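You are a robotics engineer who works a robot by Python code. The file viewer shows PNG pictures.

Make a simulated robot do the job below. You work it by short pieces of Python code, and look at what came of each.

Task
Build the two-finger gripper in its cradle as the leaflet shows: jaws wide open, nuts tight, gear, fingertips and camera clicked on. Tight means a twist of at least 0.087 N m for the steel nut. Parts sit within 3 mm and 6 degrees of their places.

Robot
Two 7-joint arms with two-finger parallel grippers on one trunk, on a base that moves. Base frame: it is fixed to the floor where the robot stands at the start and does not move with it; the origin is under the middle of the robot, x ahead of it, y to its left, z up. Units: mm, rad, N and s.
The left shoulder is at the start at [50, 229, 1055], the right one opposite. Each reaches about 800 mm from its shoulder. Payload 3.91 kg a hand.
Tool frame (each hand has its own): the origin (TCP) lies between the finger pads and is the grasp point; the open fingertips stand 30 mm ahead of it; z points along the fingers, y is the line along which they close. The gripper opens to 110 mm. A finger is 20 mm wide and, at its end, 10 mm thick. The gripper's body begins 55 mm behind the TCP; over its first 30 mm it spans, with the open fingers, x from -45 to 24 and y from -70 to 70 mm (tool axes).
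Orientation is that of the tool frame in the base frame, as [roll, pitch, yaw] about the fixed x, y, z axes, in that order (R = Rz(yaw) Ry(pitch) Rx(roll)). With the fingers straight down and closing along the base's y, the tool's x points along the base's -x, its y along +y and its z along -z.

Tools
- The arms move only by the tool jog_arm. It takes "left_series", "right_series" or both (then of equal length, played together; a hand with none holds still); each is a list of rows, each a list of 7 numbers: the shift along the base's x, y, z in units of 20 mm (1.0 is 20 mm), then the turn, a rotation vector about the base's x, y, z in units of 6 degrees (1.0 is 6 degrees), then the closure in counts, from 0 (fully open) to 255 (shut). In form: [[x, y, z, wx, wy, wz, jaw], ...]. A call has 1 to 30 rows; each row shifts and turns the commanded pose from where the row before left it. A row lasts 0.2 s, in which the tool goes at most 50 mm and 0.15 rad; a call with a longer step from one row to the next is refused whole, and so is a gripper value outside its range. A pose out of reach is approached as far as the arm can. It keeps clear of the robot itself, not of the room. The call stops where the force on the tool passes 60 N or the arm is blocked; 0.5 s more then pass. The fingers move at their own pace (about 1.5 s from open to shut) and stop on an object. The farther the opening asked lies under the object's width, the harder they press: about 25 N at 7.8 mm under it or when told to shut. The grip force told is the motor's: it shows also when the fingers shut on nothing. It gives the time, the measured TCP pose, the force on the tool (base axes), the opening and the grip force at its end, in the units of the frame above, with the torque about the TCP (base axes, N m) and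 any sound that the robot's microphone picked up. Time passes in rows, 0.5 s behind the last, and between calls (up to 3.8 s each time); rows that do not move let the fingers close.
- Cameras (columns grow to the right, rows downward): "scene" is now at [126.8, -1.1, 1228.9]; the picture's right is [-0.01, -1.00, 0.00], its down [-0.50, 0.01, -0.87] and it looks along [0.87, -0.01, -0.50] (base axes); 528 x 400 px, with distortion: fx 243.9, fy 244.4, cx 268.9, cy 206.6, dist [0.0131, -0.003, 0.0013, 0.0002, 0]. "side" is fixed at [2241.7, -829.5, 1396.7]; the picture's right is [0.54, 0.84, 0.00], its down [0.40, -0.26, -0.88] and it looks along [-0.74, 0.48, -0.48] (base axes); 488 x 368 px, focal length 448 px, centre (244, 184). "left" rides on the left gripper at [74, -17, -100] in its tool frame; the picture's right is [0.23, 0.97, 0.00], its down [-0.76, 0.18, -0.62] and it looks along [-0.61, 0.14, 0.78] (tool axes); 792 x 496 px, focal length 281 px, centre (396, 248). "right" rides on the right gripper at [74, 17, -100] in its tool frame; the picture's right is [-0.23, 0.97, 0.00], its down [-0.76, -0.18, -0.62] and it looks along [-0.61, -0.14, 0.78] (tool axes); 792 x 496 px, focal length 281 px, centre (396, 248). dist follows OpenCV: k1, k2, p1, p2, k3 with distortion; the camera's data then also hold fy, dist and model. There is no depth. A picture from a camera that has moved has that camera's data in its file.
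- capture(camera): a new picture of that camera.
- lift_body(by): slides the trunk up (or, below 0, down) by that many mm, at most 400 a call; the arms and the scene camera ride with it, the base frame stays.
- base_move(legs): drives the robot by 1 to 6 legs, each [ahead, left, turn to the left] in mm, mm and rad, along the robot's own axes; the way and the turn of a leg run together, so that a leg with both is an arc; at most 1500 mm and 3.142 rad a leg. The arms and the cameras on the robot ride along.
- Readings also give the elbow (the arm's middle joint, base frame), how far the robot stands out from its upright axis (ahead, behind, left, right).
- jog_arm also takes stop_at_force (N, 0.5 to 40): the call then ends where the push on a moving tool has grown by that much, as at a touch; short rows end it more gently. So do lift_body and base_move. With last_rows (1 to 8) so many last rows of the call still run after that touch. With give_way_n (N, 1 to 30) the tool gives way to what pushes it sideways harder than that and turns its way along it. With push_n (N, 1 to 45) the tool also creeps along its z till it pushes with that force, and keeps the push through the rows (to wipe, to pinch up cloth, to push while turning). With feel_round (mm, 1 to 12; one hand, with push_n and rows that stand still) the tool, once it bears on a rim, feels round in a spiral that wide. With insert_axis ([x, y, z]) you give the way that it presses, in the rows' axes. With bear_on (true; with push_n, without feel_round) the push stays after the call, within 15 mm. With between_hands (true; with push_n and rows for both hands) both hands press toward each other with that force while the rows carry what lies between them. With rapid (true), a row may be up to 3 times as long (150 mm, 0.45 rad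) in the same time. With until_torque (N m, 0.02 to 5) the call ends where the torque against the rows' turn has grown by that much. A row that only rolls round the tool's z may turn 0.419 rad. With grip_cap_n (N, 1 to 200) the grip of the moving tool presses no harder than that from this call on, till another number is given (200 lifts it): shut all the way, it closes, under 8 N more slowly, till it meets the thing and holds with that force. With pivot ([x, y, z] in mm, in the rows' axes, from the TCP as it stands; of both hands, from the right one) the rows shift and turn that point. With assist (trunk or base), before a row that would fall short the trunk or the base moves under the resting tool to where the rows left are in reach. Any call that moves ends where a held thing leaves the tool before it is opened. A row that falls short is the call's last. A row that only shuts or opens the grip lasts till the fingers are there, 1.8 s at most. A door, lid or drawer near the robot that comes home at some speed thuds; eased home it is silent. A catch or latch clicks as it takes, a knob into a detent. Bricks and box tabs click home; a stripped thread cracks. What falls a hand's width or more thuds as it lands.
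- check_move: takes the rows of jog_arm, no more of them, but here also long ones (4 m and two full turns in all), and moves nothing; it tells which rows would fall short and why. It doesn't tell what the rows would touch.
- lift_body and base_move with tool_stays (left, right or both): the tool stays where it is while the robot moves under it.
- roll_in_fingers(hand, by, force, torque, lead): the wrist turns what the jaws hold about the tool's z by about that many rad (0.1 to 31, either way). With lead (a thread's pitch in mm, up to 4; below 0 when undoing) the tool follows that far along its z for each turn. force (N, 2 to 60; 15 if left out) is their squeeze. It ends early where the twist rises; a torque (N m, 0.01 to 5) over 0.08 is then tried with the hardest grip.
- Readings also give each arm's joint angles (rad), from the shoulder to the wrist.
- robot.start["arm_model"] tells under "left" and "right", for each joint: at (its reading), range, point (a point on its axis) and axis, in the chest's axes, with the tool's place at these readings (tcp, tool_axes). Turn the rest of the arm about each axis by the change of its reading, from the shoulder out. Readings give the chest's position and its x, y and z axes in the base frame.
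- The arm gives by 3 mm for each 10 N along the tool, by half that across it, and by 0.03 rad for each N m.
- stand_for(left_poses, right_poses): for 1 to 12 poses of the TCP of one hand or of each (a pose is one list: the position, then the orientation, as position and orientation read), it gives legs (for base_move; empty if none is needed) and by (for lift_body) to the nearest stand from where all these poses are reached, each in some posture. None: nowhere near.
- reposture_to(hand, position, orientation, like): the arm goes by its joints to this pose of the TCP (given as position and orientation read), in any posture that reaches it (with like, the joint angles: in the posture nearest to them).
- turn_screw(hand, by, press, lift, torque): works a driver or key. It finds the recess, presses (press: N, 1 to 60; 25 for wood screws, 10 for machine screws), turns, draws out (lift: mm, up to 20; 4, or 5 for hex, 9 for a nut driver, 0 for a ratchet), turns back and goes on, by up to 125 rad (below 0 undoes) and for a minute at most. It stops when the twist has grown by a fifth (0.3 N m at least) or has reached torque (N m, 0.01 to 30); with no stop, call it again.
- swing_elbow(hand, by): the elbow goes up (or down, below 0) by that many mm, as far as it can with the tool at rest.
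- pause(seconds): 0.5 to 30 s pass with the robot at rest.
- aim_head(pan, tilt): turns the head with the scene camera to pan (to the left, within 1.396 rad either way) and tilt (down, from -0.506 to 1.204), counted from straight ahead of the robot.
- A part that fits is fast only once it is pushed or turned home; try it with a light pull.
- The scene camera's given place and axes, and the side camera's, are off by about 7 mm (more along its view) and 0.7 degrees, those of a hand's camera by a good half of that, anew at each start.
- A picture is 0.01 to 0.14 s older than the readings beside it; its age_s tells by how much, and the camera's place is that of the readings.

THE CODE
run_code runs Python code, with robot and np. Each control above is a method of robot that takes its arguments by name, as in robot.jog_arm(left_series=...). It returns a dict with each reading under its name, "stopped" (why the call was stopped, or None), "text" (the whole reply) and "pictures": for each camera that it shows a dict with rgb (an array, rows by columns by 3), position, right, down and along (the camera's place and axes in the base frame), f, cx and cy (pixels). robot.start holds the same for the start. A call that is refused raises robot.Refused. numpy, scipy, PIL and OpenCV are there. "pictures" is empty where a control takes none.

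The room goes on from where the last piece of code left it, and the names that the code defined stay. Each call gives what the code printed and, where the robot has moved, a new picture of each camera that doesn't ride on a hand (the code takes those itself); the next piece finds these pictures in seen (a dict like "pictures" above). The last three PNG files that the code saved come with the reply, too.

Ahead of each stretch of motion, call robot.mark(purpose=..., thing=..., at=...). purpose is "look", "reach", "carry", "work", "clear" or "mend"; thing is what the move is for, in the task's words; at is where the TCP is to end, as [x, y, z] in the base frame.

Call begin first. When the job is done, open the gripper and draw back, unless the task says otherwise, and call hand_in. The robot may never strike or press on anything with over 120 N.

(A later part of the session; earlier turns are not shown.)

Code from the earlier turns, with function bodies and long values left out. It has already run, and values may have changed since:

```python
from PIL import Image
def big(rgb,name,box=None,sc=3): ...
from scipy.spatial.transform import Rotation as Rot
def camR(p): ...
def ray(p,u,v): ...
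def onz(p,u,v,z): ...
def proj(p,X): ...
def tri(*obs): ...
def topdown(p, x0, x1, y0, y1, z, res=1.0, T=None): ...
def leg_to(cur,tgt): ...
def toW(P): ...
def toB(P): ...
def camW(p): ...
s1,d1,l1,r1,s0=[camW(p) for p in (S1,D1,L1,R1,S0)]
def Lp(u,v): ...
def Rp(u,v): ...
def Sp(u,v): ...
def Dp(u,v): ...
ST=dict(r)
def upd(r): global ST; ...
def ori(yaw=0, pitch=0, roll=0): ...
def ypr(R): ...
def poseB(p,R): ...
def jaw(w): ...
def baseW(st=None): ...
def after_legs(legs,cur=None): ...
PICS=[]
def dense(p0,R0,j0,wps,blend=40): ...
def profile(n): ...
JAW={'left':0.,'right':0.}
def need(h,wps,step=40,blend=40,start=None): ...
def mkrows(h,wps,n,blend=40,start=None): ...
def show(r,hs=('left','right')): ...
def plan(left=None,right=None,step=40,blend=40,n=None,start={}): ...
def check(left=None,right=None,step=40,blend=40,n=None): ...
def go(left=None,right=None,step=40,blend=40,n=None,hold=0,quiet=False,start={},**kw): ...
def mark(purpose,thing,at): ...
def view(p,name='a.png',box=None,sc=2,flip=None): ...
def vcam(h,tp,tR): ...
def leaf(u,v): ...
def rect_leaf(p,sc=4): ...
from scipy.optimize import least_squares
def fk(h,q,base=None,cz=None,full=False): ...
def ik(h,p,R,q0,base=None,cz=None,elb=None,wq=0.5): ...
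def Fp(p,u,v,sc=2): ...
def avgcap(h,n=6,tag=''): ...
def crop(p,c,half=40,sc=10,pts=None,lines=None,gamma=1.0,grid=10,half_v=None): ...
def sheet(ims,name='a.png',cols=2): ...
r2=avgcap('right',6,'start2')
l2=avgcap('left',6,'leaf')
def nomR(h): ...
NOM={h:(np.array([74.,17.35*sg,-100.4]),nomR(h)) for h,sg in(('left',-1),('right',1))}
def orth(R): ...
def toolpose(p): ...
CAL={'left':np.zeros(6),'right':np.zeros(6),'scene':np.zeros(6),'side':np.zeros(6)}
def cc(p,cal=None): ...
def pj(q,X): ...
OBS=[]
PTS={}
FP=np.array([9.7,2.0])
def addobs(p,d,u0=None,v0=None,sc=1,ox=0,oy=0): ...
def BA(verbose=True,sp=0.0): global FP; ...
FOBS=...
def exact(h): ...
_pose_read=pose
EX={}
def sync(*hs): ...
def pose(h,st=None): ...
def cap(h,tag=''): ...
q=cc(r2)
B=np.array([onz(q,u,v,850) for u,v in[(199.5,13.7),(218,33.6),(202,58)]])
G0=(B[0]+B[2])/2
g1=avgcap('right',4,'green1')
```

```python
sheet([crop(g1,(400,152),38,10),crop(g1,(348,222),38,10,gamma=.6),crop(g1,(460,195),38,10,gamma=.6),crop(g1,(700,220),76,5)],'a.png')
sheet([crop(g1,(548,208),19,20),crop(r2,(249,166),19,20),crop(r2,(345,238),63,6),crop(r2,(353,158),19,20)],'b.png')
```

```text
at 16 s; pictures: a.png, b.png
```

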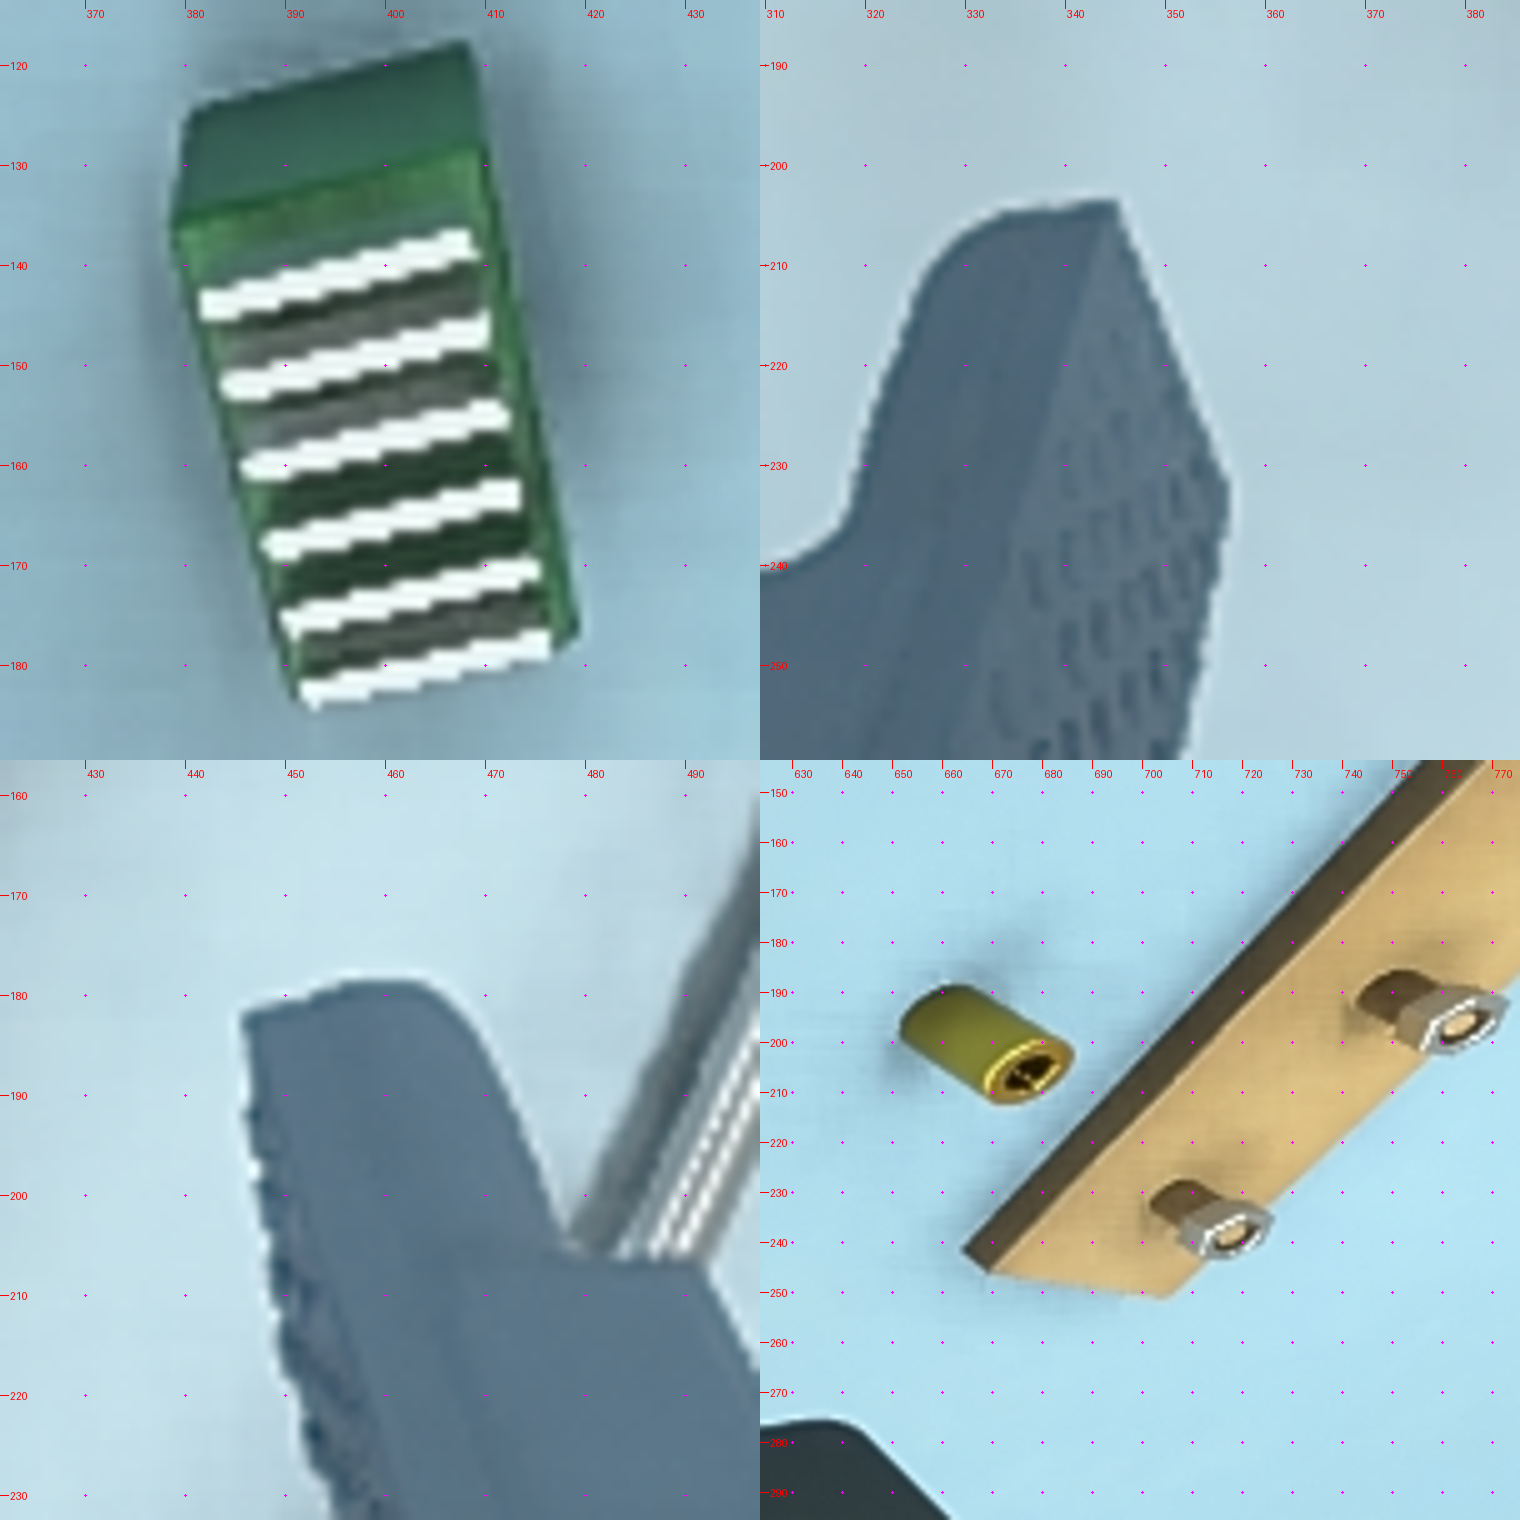

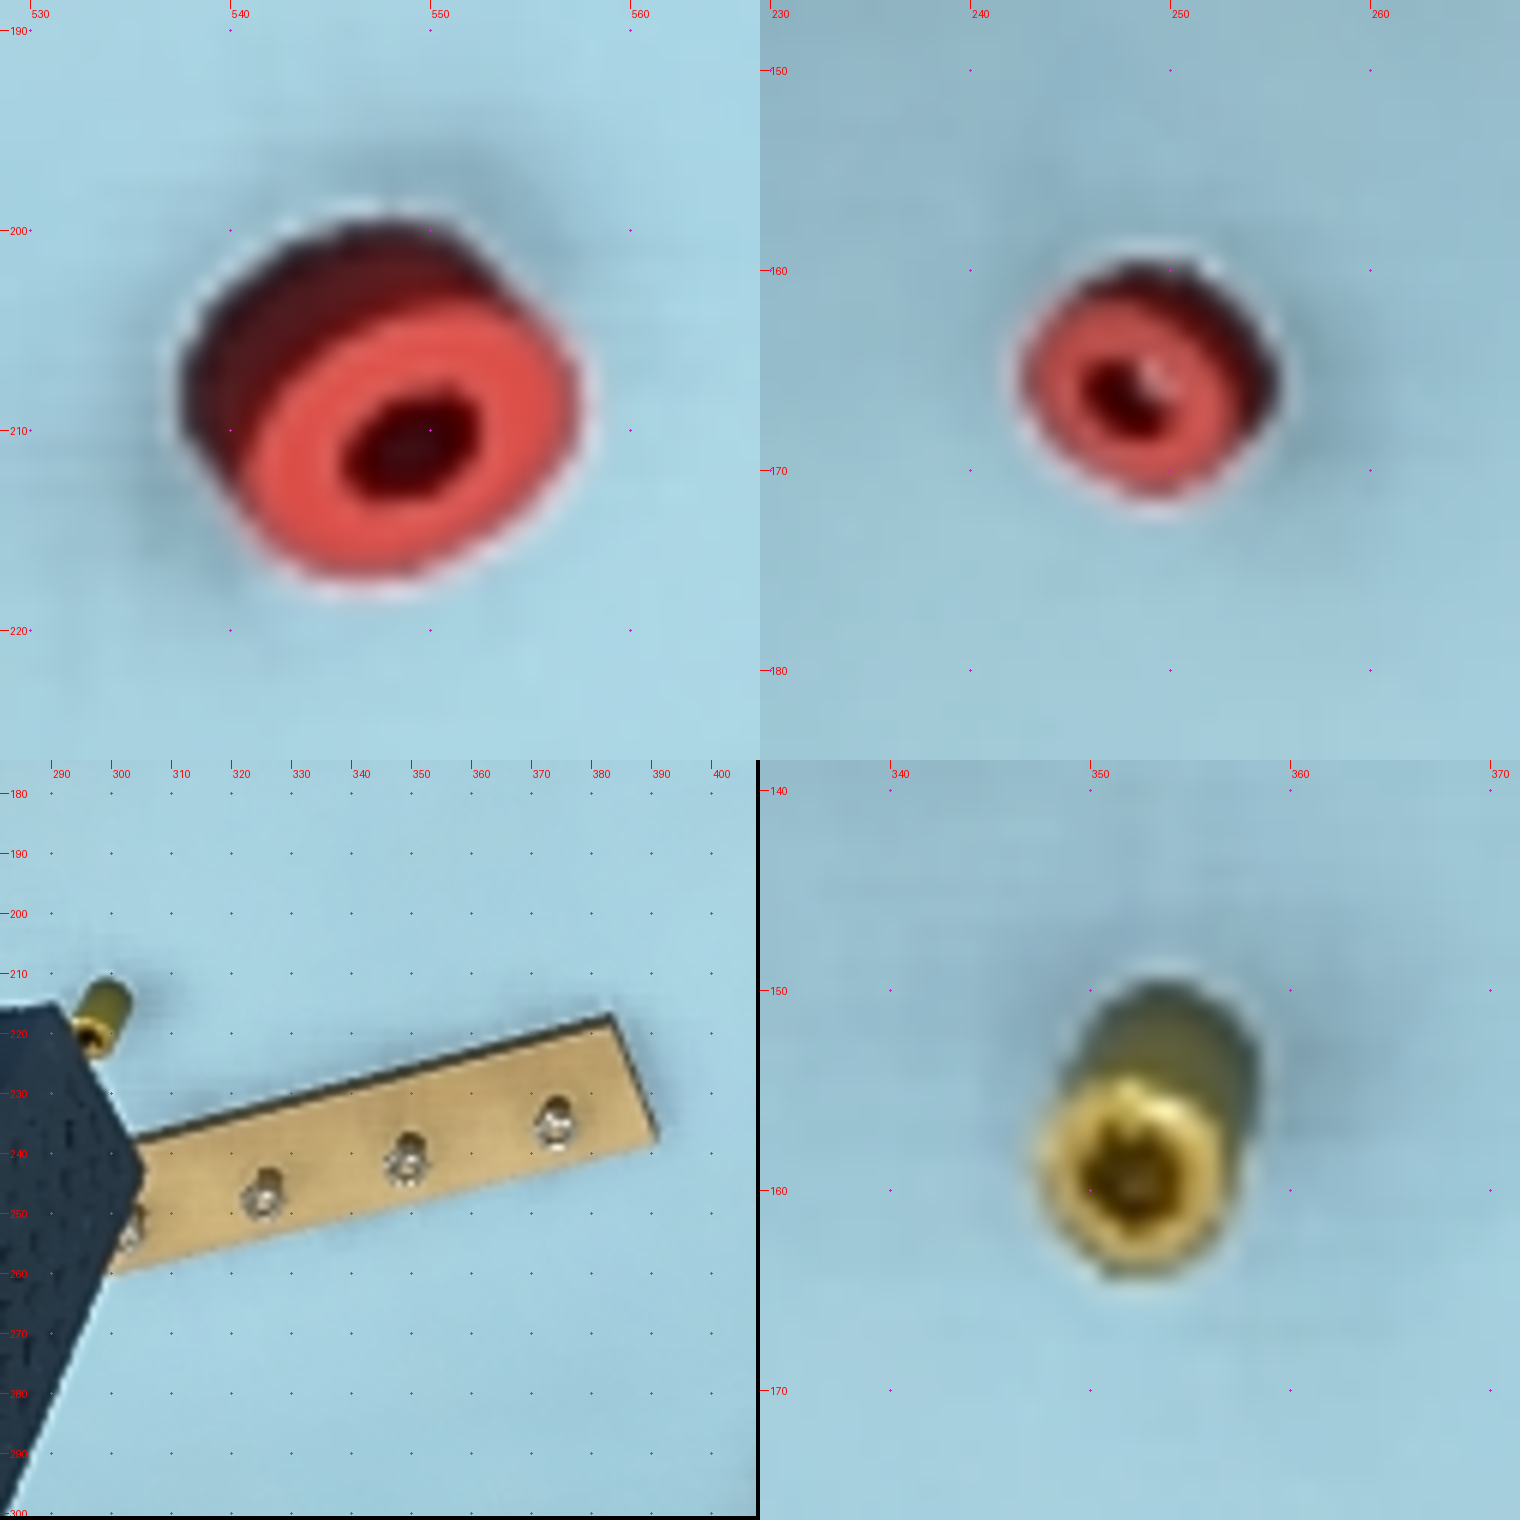

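```python
addobs(r2,dict(gb1=(199.5,13.7),gb2=(218.2,33.6),gt1=(183,12.3),gt2=(205,33.6),gt3=(187,60.5),red2=(247.9,166.3),sp3=(296.3,220.8),nut3=(325.3,247.8),sp2=(352.2,159.4),nut2=(349.3,241.8),nut1=(374.2,235.7)))
addobs(g1,dict(gb1=(380.2,124.1),gb2=(408.5,117.5),gt1=(378.3,135.8),gt2=(410.2,128.2),gt3=(419.7,177.5),red2=(549,210.7),sp3=(677.2,205.8),nut3=(763.8,196.2),nut4=(718,238.6),sp2=(737.8,4)))
FOBS+=[(g1['id'],1,-1,345.2,203.3),(g1['id'],-1,-1,356.7,232.5),(g1['id'],1,1,445.7,181.8)]
BA()
for n in 'gb1 gb2 gt1 gt2 gt3 red2 sp2 sp3 nut3 Gnr Gfl Tnr'.split(): print(n,PTS[n])
d=PTS['gt3']-PTS['gt2'];print(np.linalg.norm(d),np.degrees(np.arctan2(d[1],d[0])),np.linalg.norm(PTS['gt2']-PTS['gt1']),(PTS['gt1']+PTS['gt3'])/2)
```

```text
pic 0 left first n 14 rms 0.17 mean [0.   0.02] worst Tfr 0.4
 pic 3 right start2 n 23 rms 0.19 mean [-0.   -0.01] worst sp2 0.6
 fing 3 [ 0.2  0.1  0.2  0.4  0.1  0.2  0.  -0.5]
 fing 4 [-0.  -0.5  0.4 -0.4  0.1  0.3 -0.5  0.6]
 pic 5 right green1 n 9 rms 0.12 mean [0.01 0.02] worst sp2 0.2
 fing 5 [-0.3  0.1 -0.3 -0.  -0.   0. ]
left [-1.97  0.43  2.08 -0.61 -0.13  0.23] +- [0.75 0.64 0.94 0.24 0.24 0.15]
right [-0.83 -0.81  2.4   0.21 -0.12  0.03] +- [0.37 0.47 1.03 0.17 0.13 0.08]
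scene [-0.  0. -0.  0. -0. -0.] +- [7.5  7.5  7.5  0.87 0.87 0.87]
FP [9.44 1.36] [0.13 0.32]
gb1 [ 351.9  -368.41  851.86]
gb2 [ 370.97 -359.01  853.17]
gt1 [ 351.85 -368.1   881.  ]
gt2 [ 370.97 -358.87  880.21]
gt3 [ 386.15 -389.75  881.87]
red2 [ 508.35 -403.61  859.74]
sp2 [ 528.29 -260.04  870.75]
sp3 [ 598.2  -371.12  871.65]
nut3 [ 656.9  -348.41  872.07]
Gnr [ 427.93 -118.25  883.3 ]
Gfl [464.34 -94.79 884.07]
Tnr [ 416.69 -127.05  928.53]
34.45308473980022 -63.82054244392209 21.247321218644984 [ 369.   -378.93  881.43]
at 16 s; pictures: none, as the robot has not moved
```

```python
def grip(h,w=0,n=3,**kw):
    r=upd(robot.jog_arm(**{h+'_series':[[0]*6+[jaw(w)]]*n},**kw));JAW[h]=jaw(w);show(r,[h]);return r
r=go(right=[((369,-378.9,925),ori(-63.9),38),((369,-378.9,903.5),None,32)],step=25)
g2=avgcap('right',3,'green2');print(pose('right')[0])
r=grip('right',0,1,grip_cap_n=25)
g3=avgcap('right',3,'green3');print(pose('right')[0])
sheet([crop(g2,(400,215),76,5,gamma=.7),crop(g3,(400,215),76,5,gamma=.7)],'a.png')
```

```text
right pos [ 368.  -378.   902.2] ypr [-63.98  -0.    -0.21] F [0.6 0.3 0. ] T [ 0.02 -0.01 -0.01] w 31.2 gf 0.0 elb [ 113. -535. 1081.] q [2.117, 1.419, -2.039, 2.047, -1.466, 1.602, -1.41]
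t 17.5 stopped None base [-0.08 -0.06 -0.  ] chest z 1055.5 {"right joints allow a turn about the tool's z of": [4.363, -1.571]}
[ 368.42 -379.05  902.27]
right pos [ 367.6 -376.7  904.2] ypr [-63.98  -0.    -0.21] F [ 0.3 -0.   0.6] T [ 0.01  0.01 -0.01] w 21.0 gf 24.7 elb [ 113. -535. 1081.] q [2.119, 1.419, -2.037, 2.046, -1.464, 1.606, -1.41]
t 18.5 stopped None base [-0.08 -0.06 -0.  ] chest z 1055.5 {'left_mean force': [-0.18, -0.2, -0.03], 'right_mean force': [0.0, 0.23, -0.02], "right joints allow a turn about the tool's z of": [4.363, -1.571]}
[ 367.81 -378.66  903.03]
at 19 s; pictures: scene, side, a.png
```

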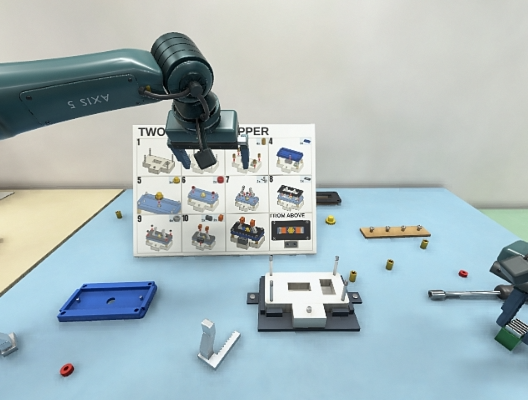

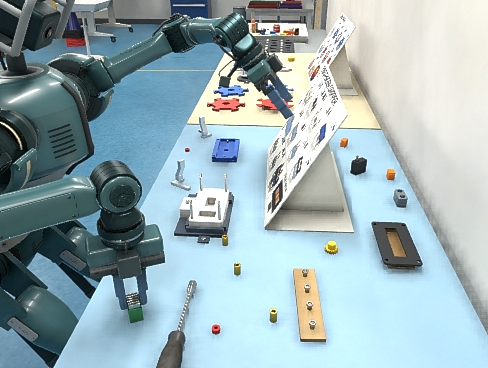

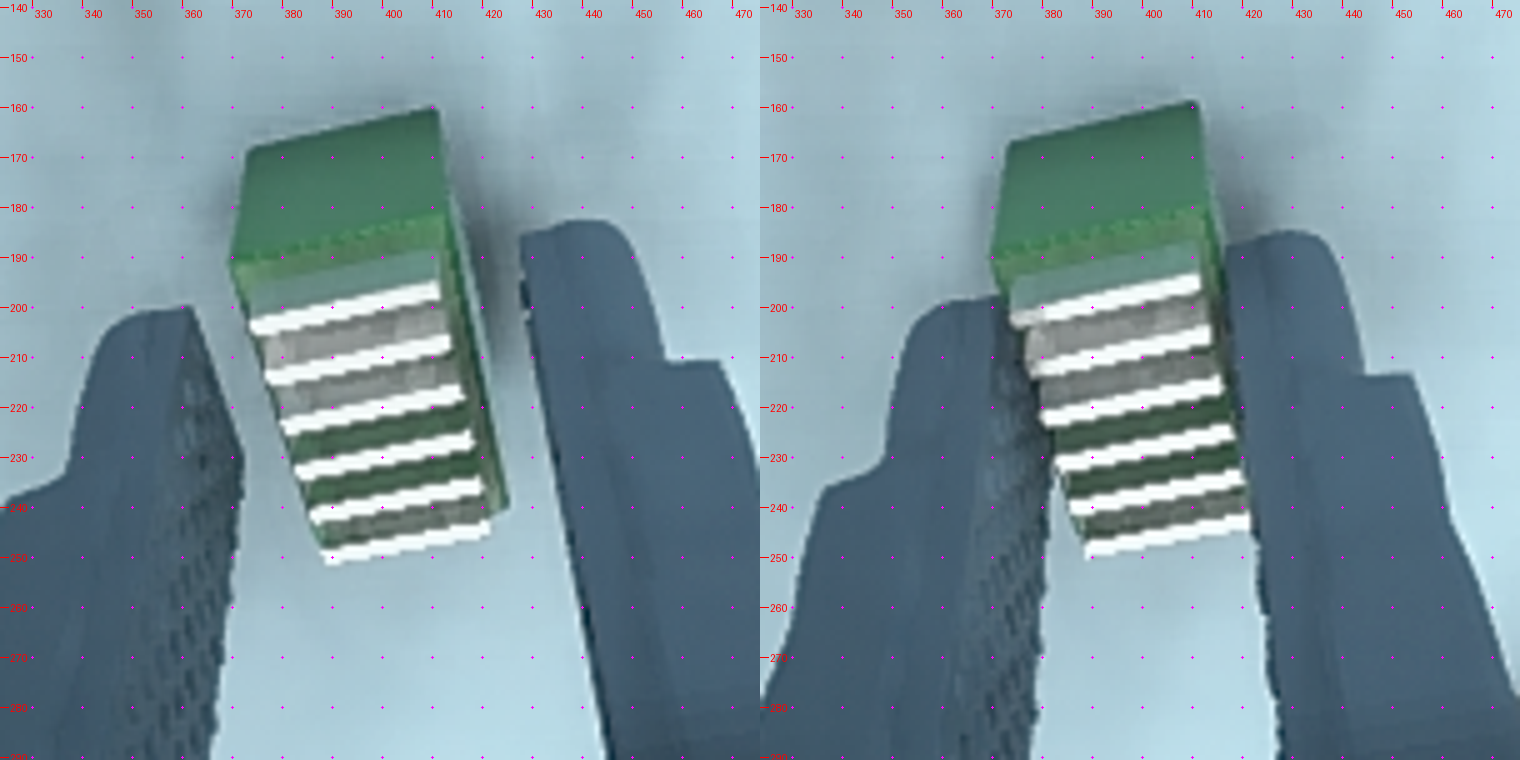

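```python
addobs(g2,dict(gb1=(373,168.2),gb2=(411,160),gt1=(369.3,190.8),gt2=(412.5,181),gt3=(425.5,240.3)))
FOBS+=[(g2['id'],1,-1,362,199.5),(g2['id'],-1,-1,372.3,230.5),(g2['id'],1,1,427.3,185.5)]
Gc=np.mean([PTS[n] for n in('Gnr','Gnl','Gfl','Gfr')],0);print(Gc)
mark('carry','green block',(Gc[0],Gc[1],916))
r=go(right=[((368,-378,985),None),((Gc[0]-8,Gc[1]-60,1005),ori(-8)),((Gc[0],Gc[1],1005),ori(.7)),((Gc[0],Gc[1],965),ori(.7))],blend=50)
g4=avgcap('right',3,'green4');print(pose('right')[0],ypr(pose('right')[1]))
view(g4,'a.png',sc=2)
```

```text
[ 446.2  -106.54  883.49]
right pos [ 446.5 -105.3  964.5] ypr [0.38 0.17 0.09] F [-0.3  0.1 -0.2] T [-0.03  0.04  0.  ] w 20.7 gf 25.9 elb [ 304. -368. 1168.] q [2.014, 0.532, -1.819, 1.735, -1.201, 1.497, -2.004]
t 21.9 stopped None base [-0.08 -0.06 -0.  ] chest z 1054.9 {"right joints allow a turn about the tool's z of": [5.411, -1.047]}
[ 446.83 -106.7   965.24] [0.5  0.19 0.03]
at 22 s; pictures: scene, side, a.png
```

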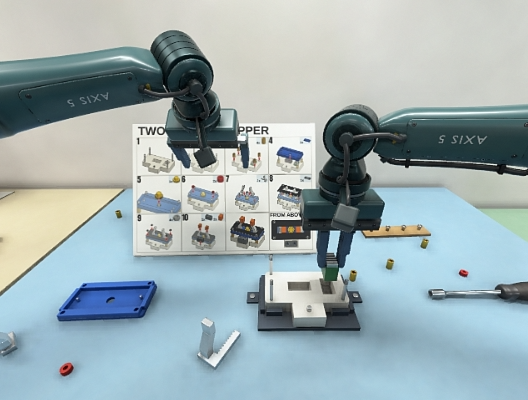

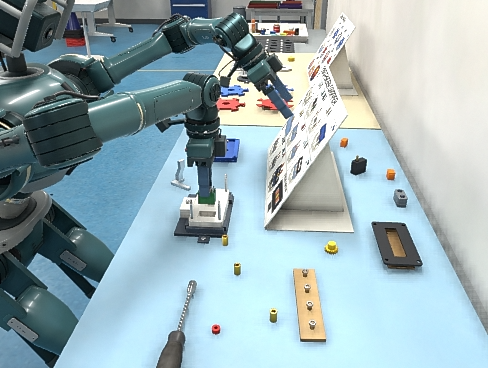

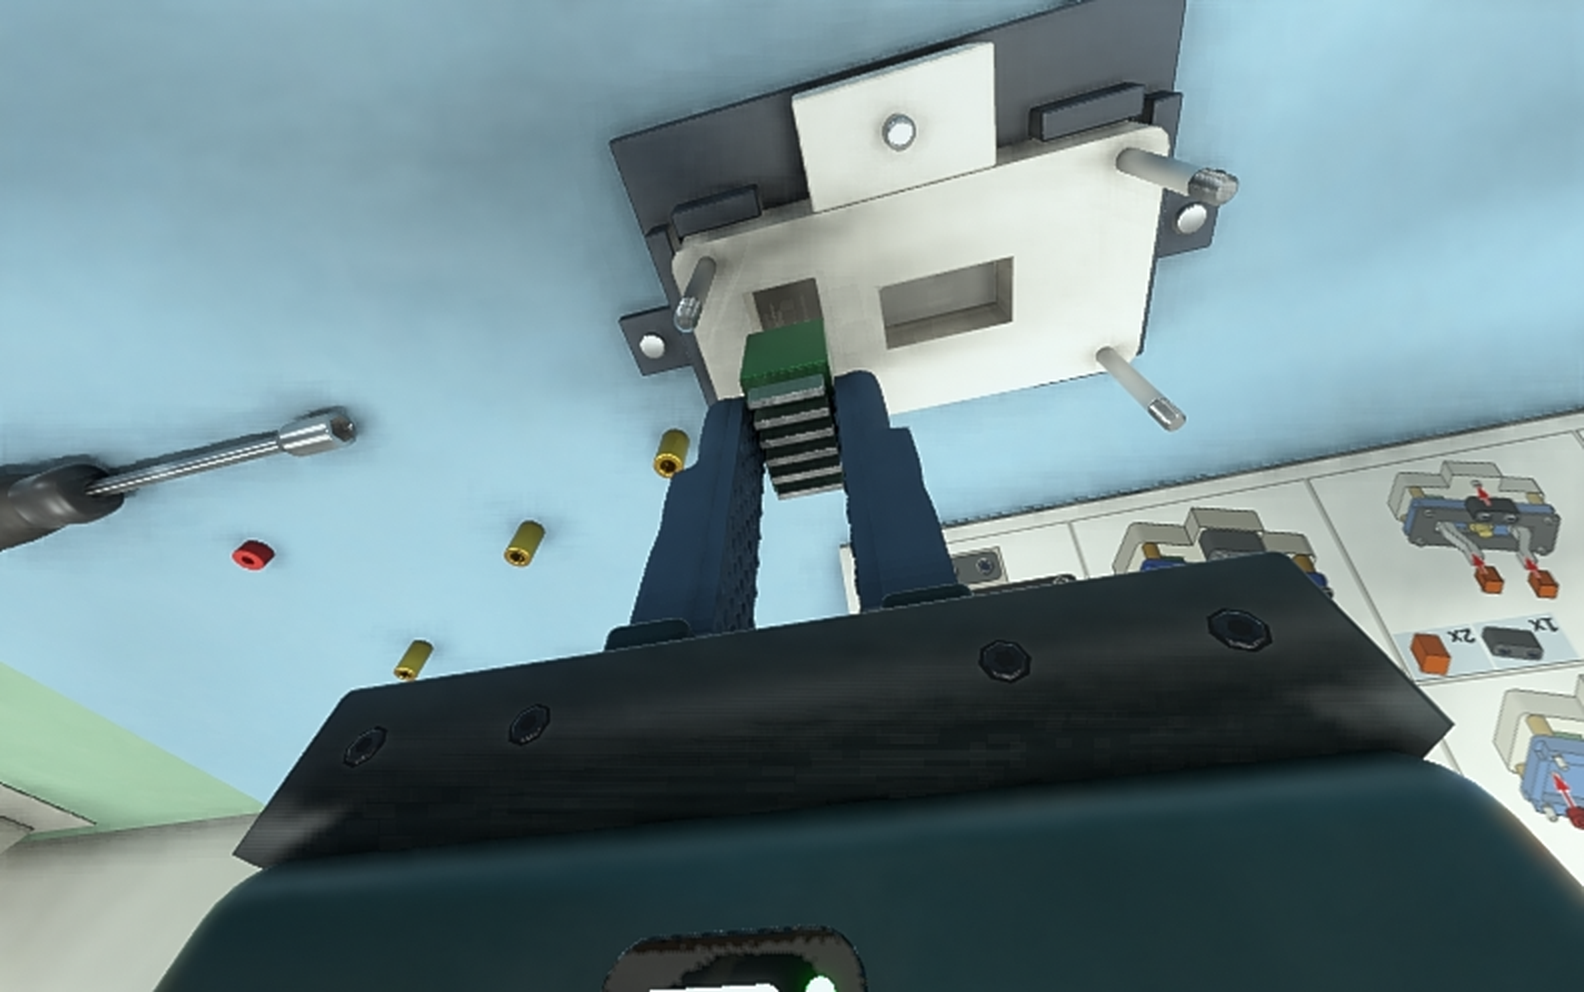

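```python
sheet([crop(g4,(385,160),85,9,half_v=50,gamma=.8),crop(g4,(535,150),95,8,half_v=70)],'a.png',1)
sheet([crop(g4,(440,65),70,8,half_v=50),crop(g4,(230,275),125,6,half_v=70)],'b.png',1)
```

```text
at 22 s; pictures: b.png
```

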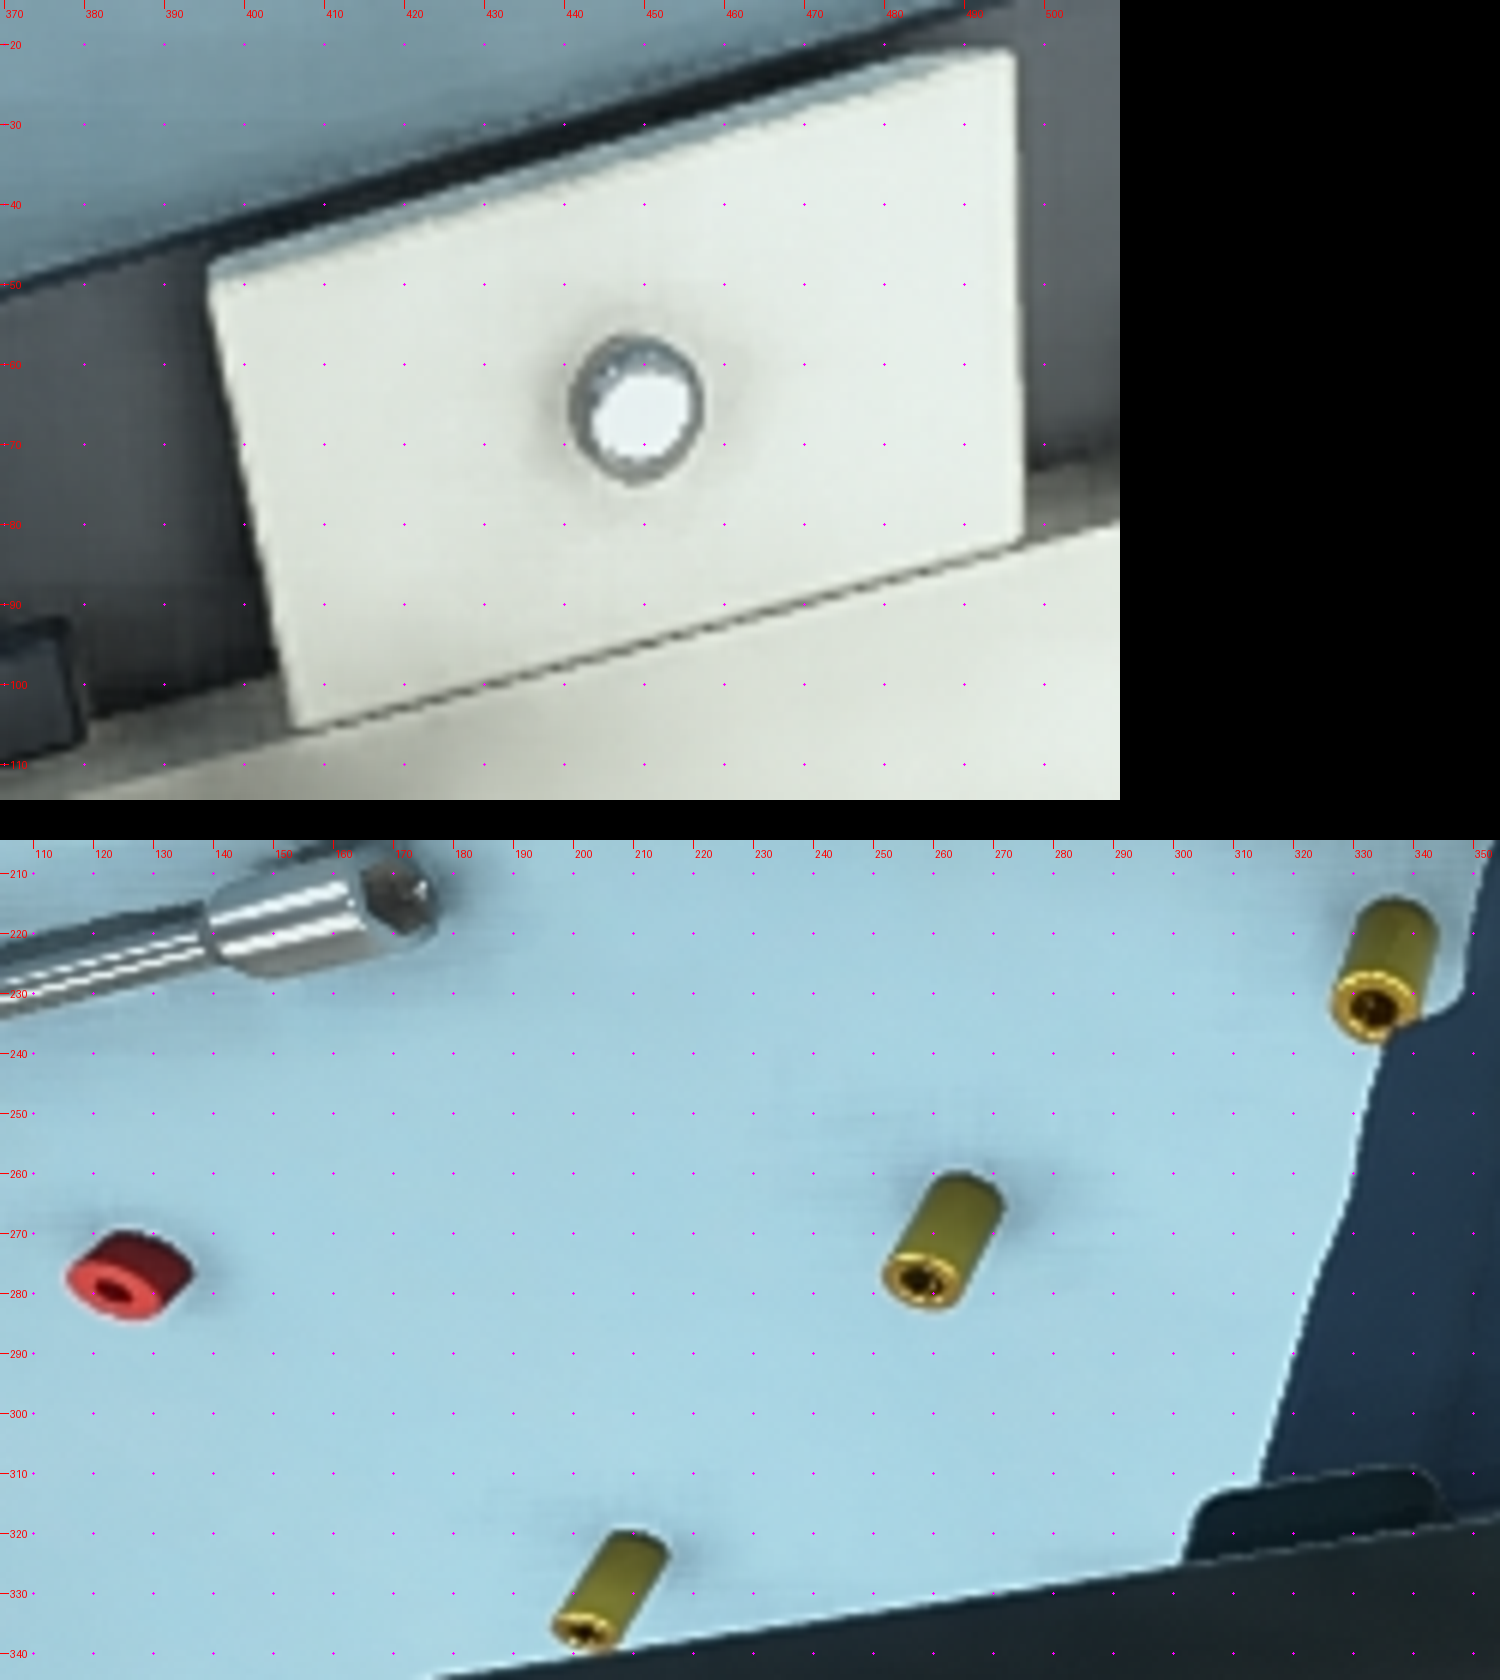

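View /workdir/runs/start0/a.png

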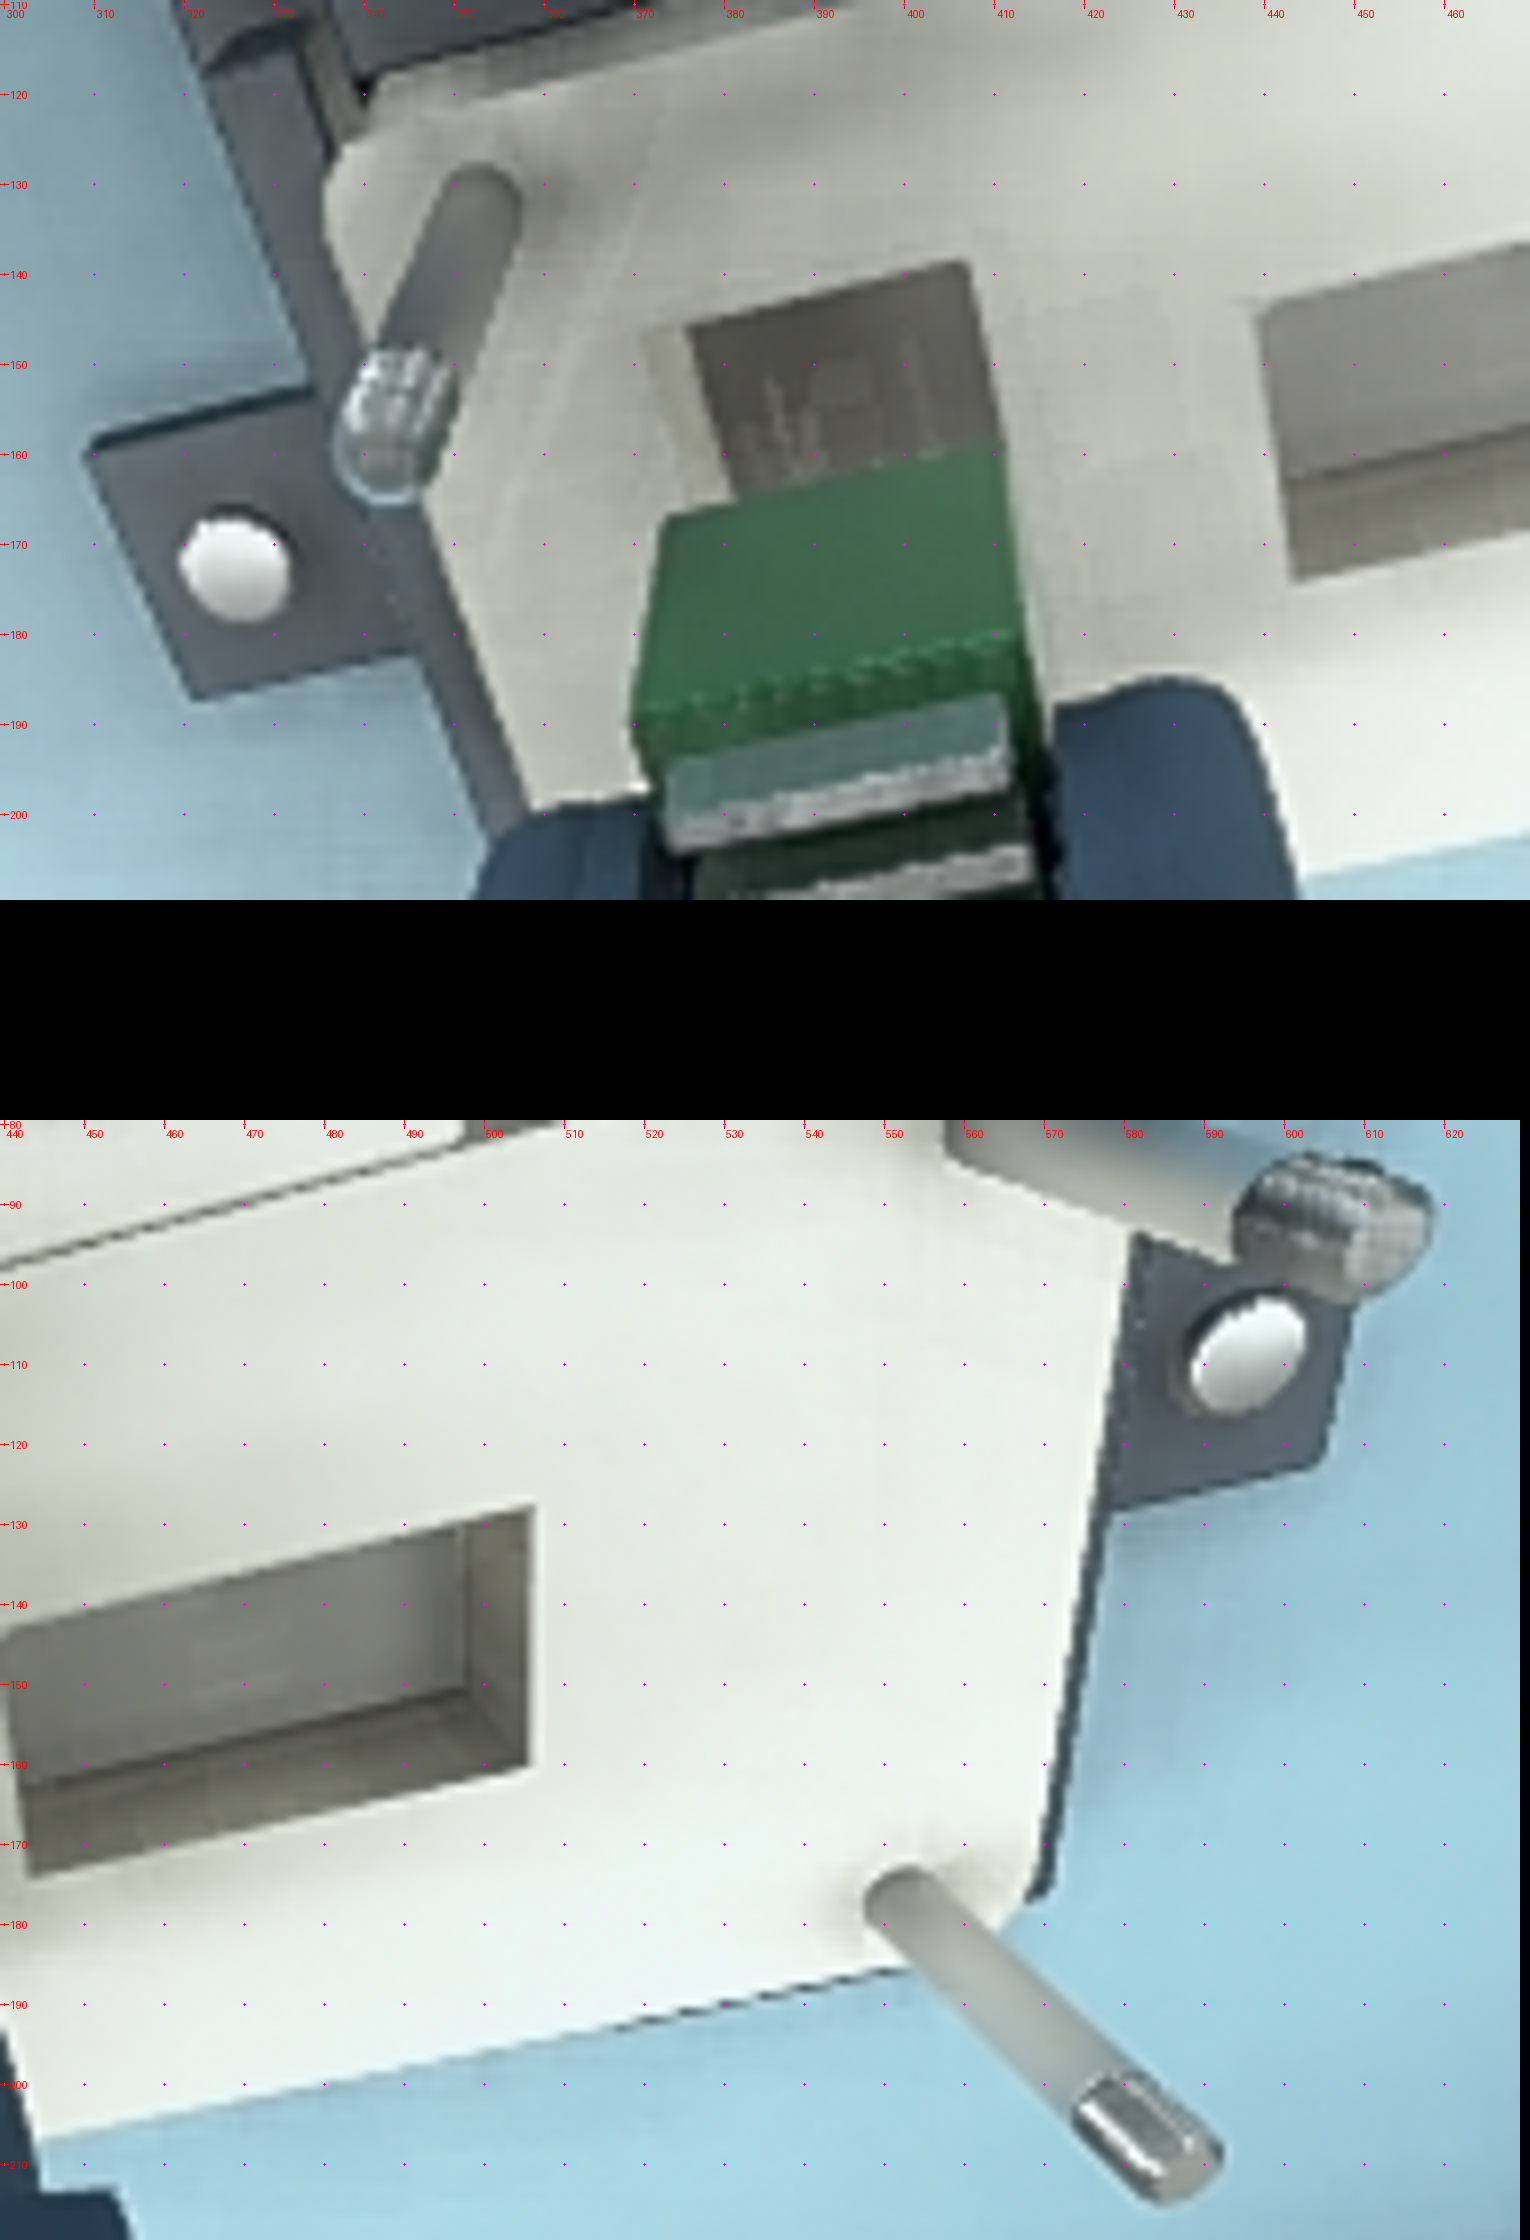

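```python
def sheet(ims,name='a.png',cols=2):
    rows=[ims[i:i+cols] for i in range(0,len(ims),cols)]
    W_=max(sum(i.width for i in r_) for r_ in rows);H=sum(max(i.height for i in r_) for r_ in rows)
    S=Image.new('RGB',(W_,H));y=0
    for r_ in rows:
        x=0
        for i in r_: S.paste(i,(x,y));x+=i.width
        y+=max(i.height for i in r_)
    if max(S.size)>1900: k=1900/max(S.size);print('RESIZED',k);S=S.resize((int(W_*k),int(H*k)),Image.LANCZOS)
    S.save(name)
addobs(g4,dict(Gnr=(687,324),Gnl=(968,258),Snr=(1257,307),Sfr=(1293,582),Tnr=(384,459),scR=(235,569)),300,110,9)
addobs(g4,dict(Snl=(535,1503),Sfl=(530,1765),Tfl=(1181,2166),Tnl=(1379,1236),scL=(1248,1355),earLf=(1324,1464)),440,80,8,0,1120)
addobs(g4,dict(peg=(641,415),shnr=(208,290),shnl=(1016,47)),370,15,8)
addobs(g4,dict(red2=(114,1290),sp2=(921,1281),sp3=(585,1633),sp1=(1374,1007)),105,205,6,0,840)
addobs(r2,dict(sp1=(120,702)),395,-2,6)
BA()
for n in PTS: print(n,PTS[n])
def intool(p,u,v,z=None,y=None,x=None):
    tp,tR=toolpose(p);o,d=ray(cc(p),u,v);o=tR.T@(o-tp);d=tR.T@d
    k,val=(2,z) if z is not None else ((1,y) if y is not None else (0,x))
    return o+d*(val-o[k])/d[k]
zb=toolpose(g3)[0][2]-PTS['gb1'][2];print(zb,intool(g4,373.3,166.7,zb),intool(g4,411.2,158.4,zb))
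```

```text
pic 0 left first n 18 rms 0.29 mean [0.   0.01] worst Gnr 1.1
 pic 3 right start2 n 24 rms 0.52 mean [-0.33 -0.06] worst Tfl 1.6
 fing 3 [ 0.1  0.4  0.4  0.7 -0.1 -0.2  0.  -0.7]
 fing 4 [-0.1 -0.6  0.4 -0.5  0.3  0.4 -0.4  0.8]
 pic 5 right green1 n 9 rms 0.38 mean [0.08 0.08] worst sp3 0.8
 fing 5 [-0.5  0.2 -0.2  0.1 -0.5 -0.1]
 pic 6 right green2 n 5 rms 0.25 mean [-0.05  0.2 ] worst gt3 0.5
 fing 6 [-0.4  0.3 -0.1 -1.  -0.5  0.2]
 pic 8 right green4 n 19 rms 0.56 mean [ 0.19 -0.13] worst Gnr 2.3
left [-1.09 -0.34  2.32 -0.88 -0.43  0.09] +- [0.35 0.39 0.61 0.12 0.1  0.08]
right [-0.04 -1.48  2.63 -0.03 -0.41  0.16] +- [0.22 0.2  0.56 0.05 0.07 0.04]
scene [ 0. -0. -0. -0.  0. -0.] +- [7.5  7.5  7.5  0.87 0.88 0.87]
FP [9.49 1.26] [0.11 0.17]
Gnr [ 428.77 -118.17  884.11]
Gnl [428.79 -96.34 884.16]
Gfl [465.42 -95.74 885.21]
Gfr [ 465.85 -118.76  884.59]
Snr [436.5  -77.4  884.29]
Snl [436.3  -36.44 883.78]
Sfl [457.06 -36.34 883.99]
Sfr [457.5  -77.22 884.08]
Tnr [ 417.61 -127.66  929.84]
Tfr [ 476.11 -127.    929.36]
Tfl [475.68  -5.62 928.04]
scR [ 447.22 -162.51  861.09]
scL [446.51  29.04 858.21]
earLf [458.35  39.22 854.7 ]
gb1 [ 351.99 -369.02  851.13]
gb2 [ 371.13 -359.62  852.29]
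gt1 [ 351.95 -368.57  879.44]
gt2 [ 370.95 -359.58  878.48]
gt3 [ 386.22 -390.97  879.36]
red2 [ 507.07 -403.83  861.89]
sp3 [ 596.56 -372.42  873.14]
nut3 [ 658.34 -350.53  870.52]
sp2 [ 527.79 -261.73  871.3 ]
Tnl [417.03  -5.77 927.01]
peg [396.19 -67.58 889.83]
shnr [383.89 -93.52 882.56]
shnl [383.3  -41.41 881.21]
sp1 [ 492.42 -171.15  874.26]
51.898869638280075 [ 16.63 -10.03  51.9 ] [16.32 11.28 51.9 ]
at 22 s; pictures: none, as the robot has not moved
```

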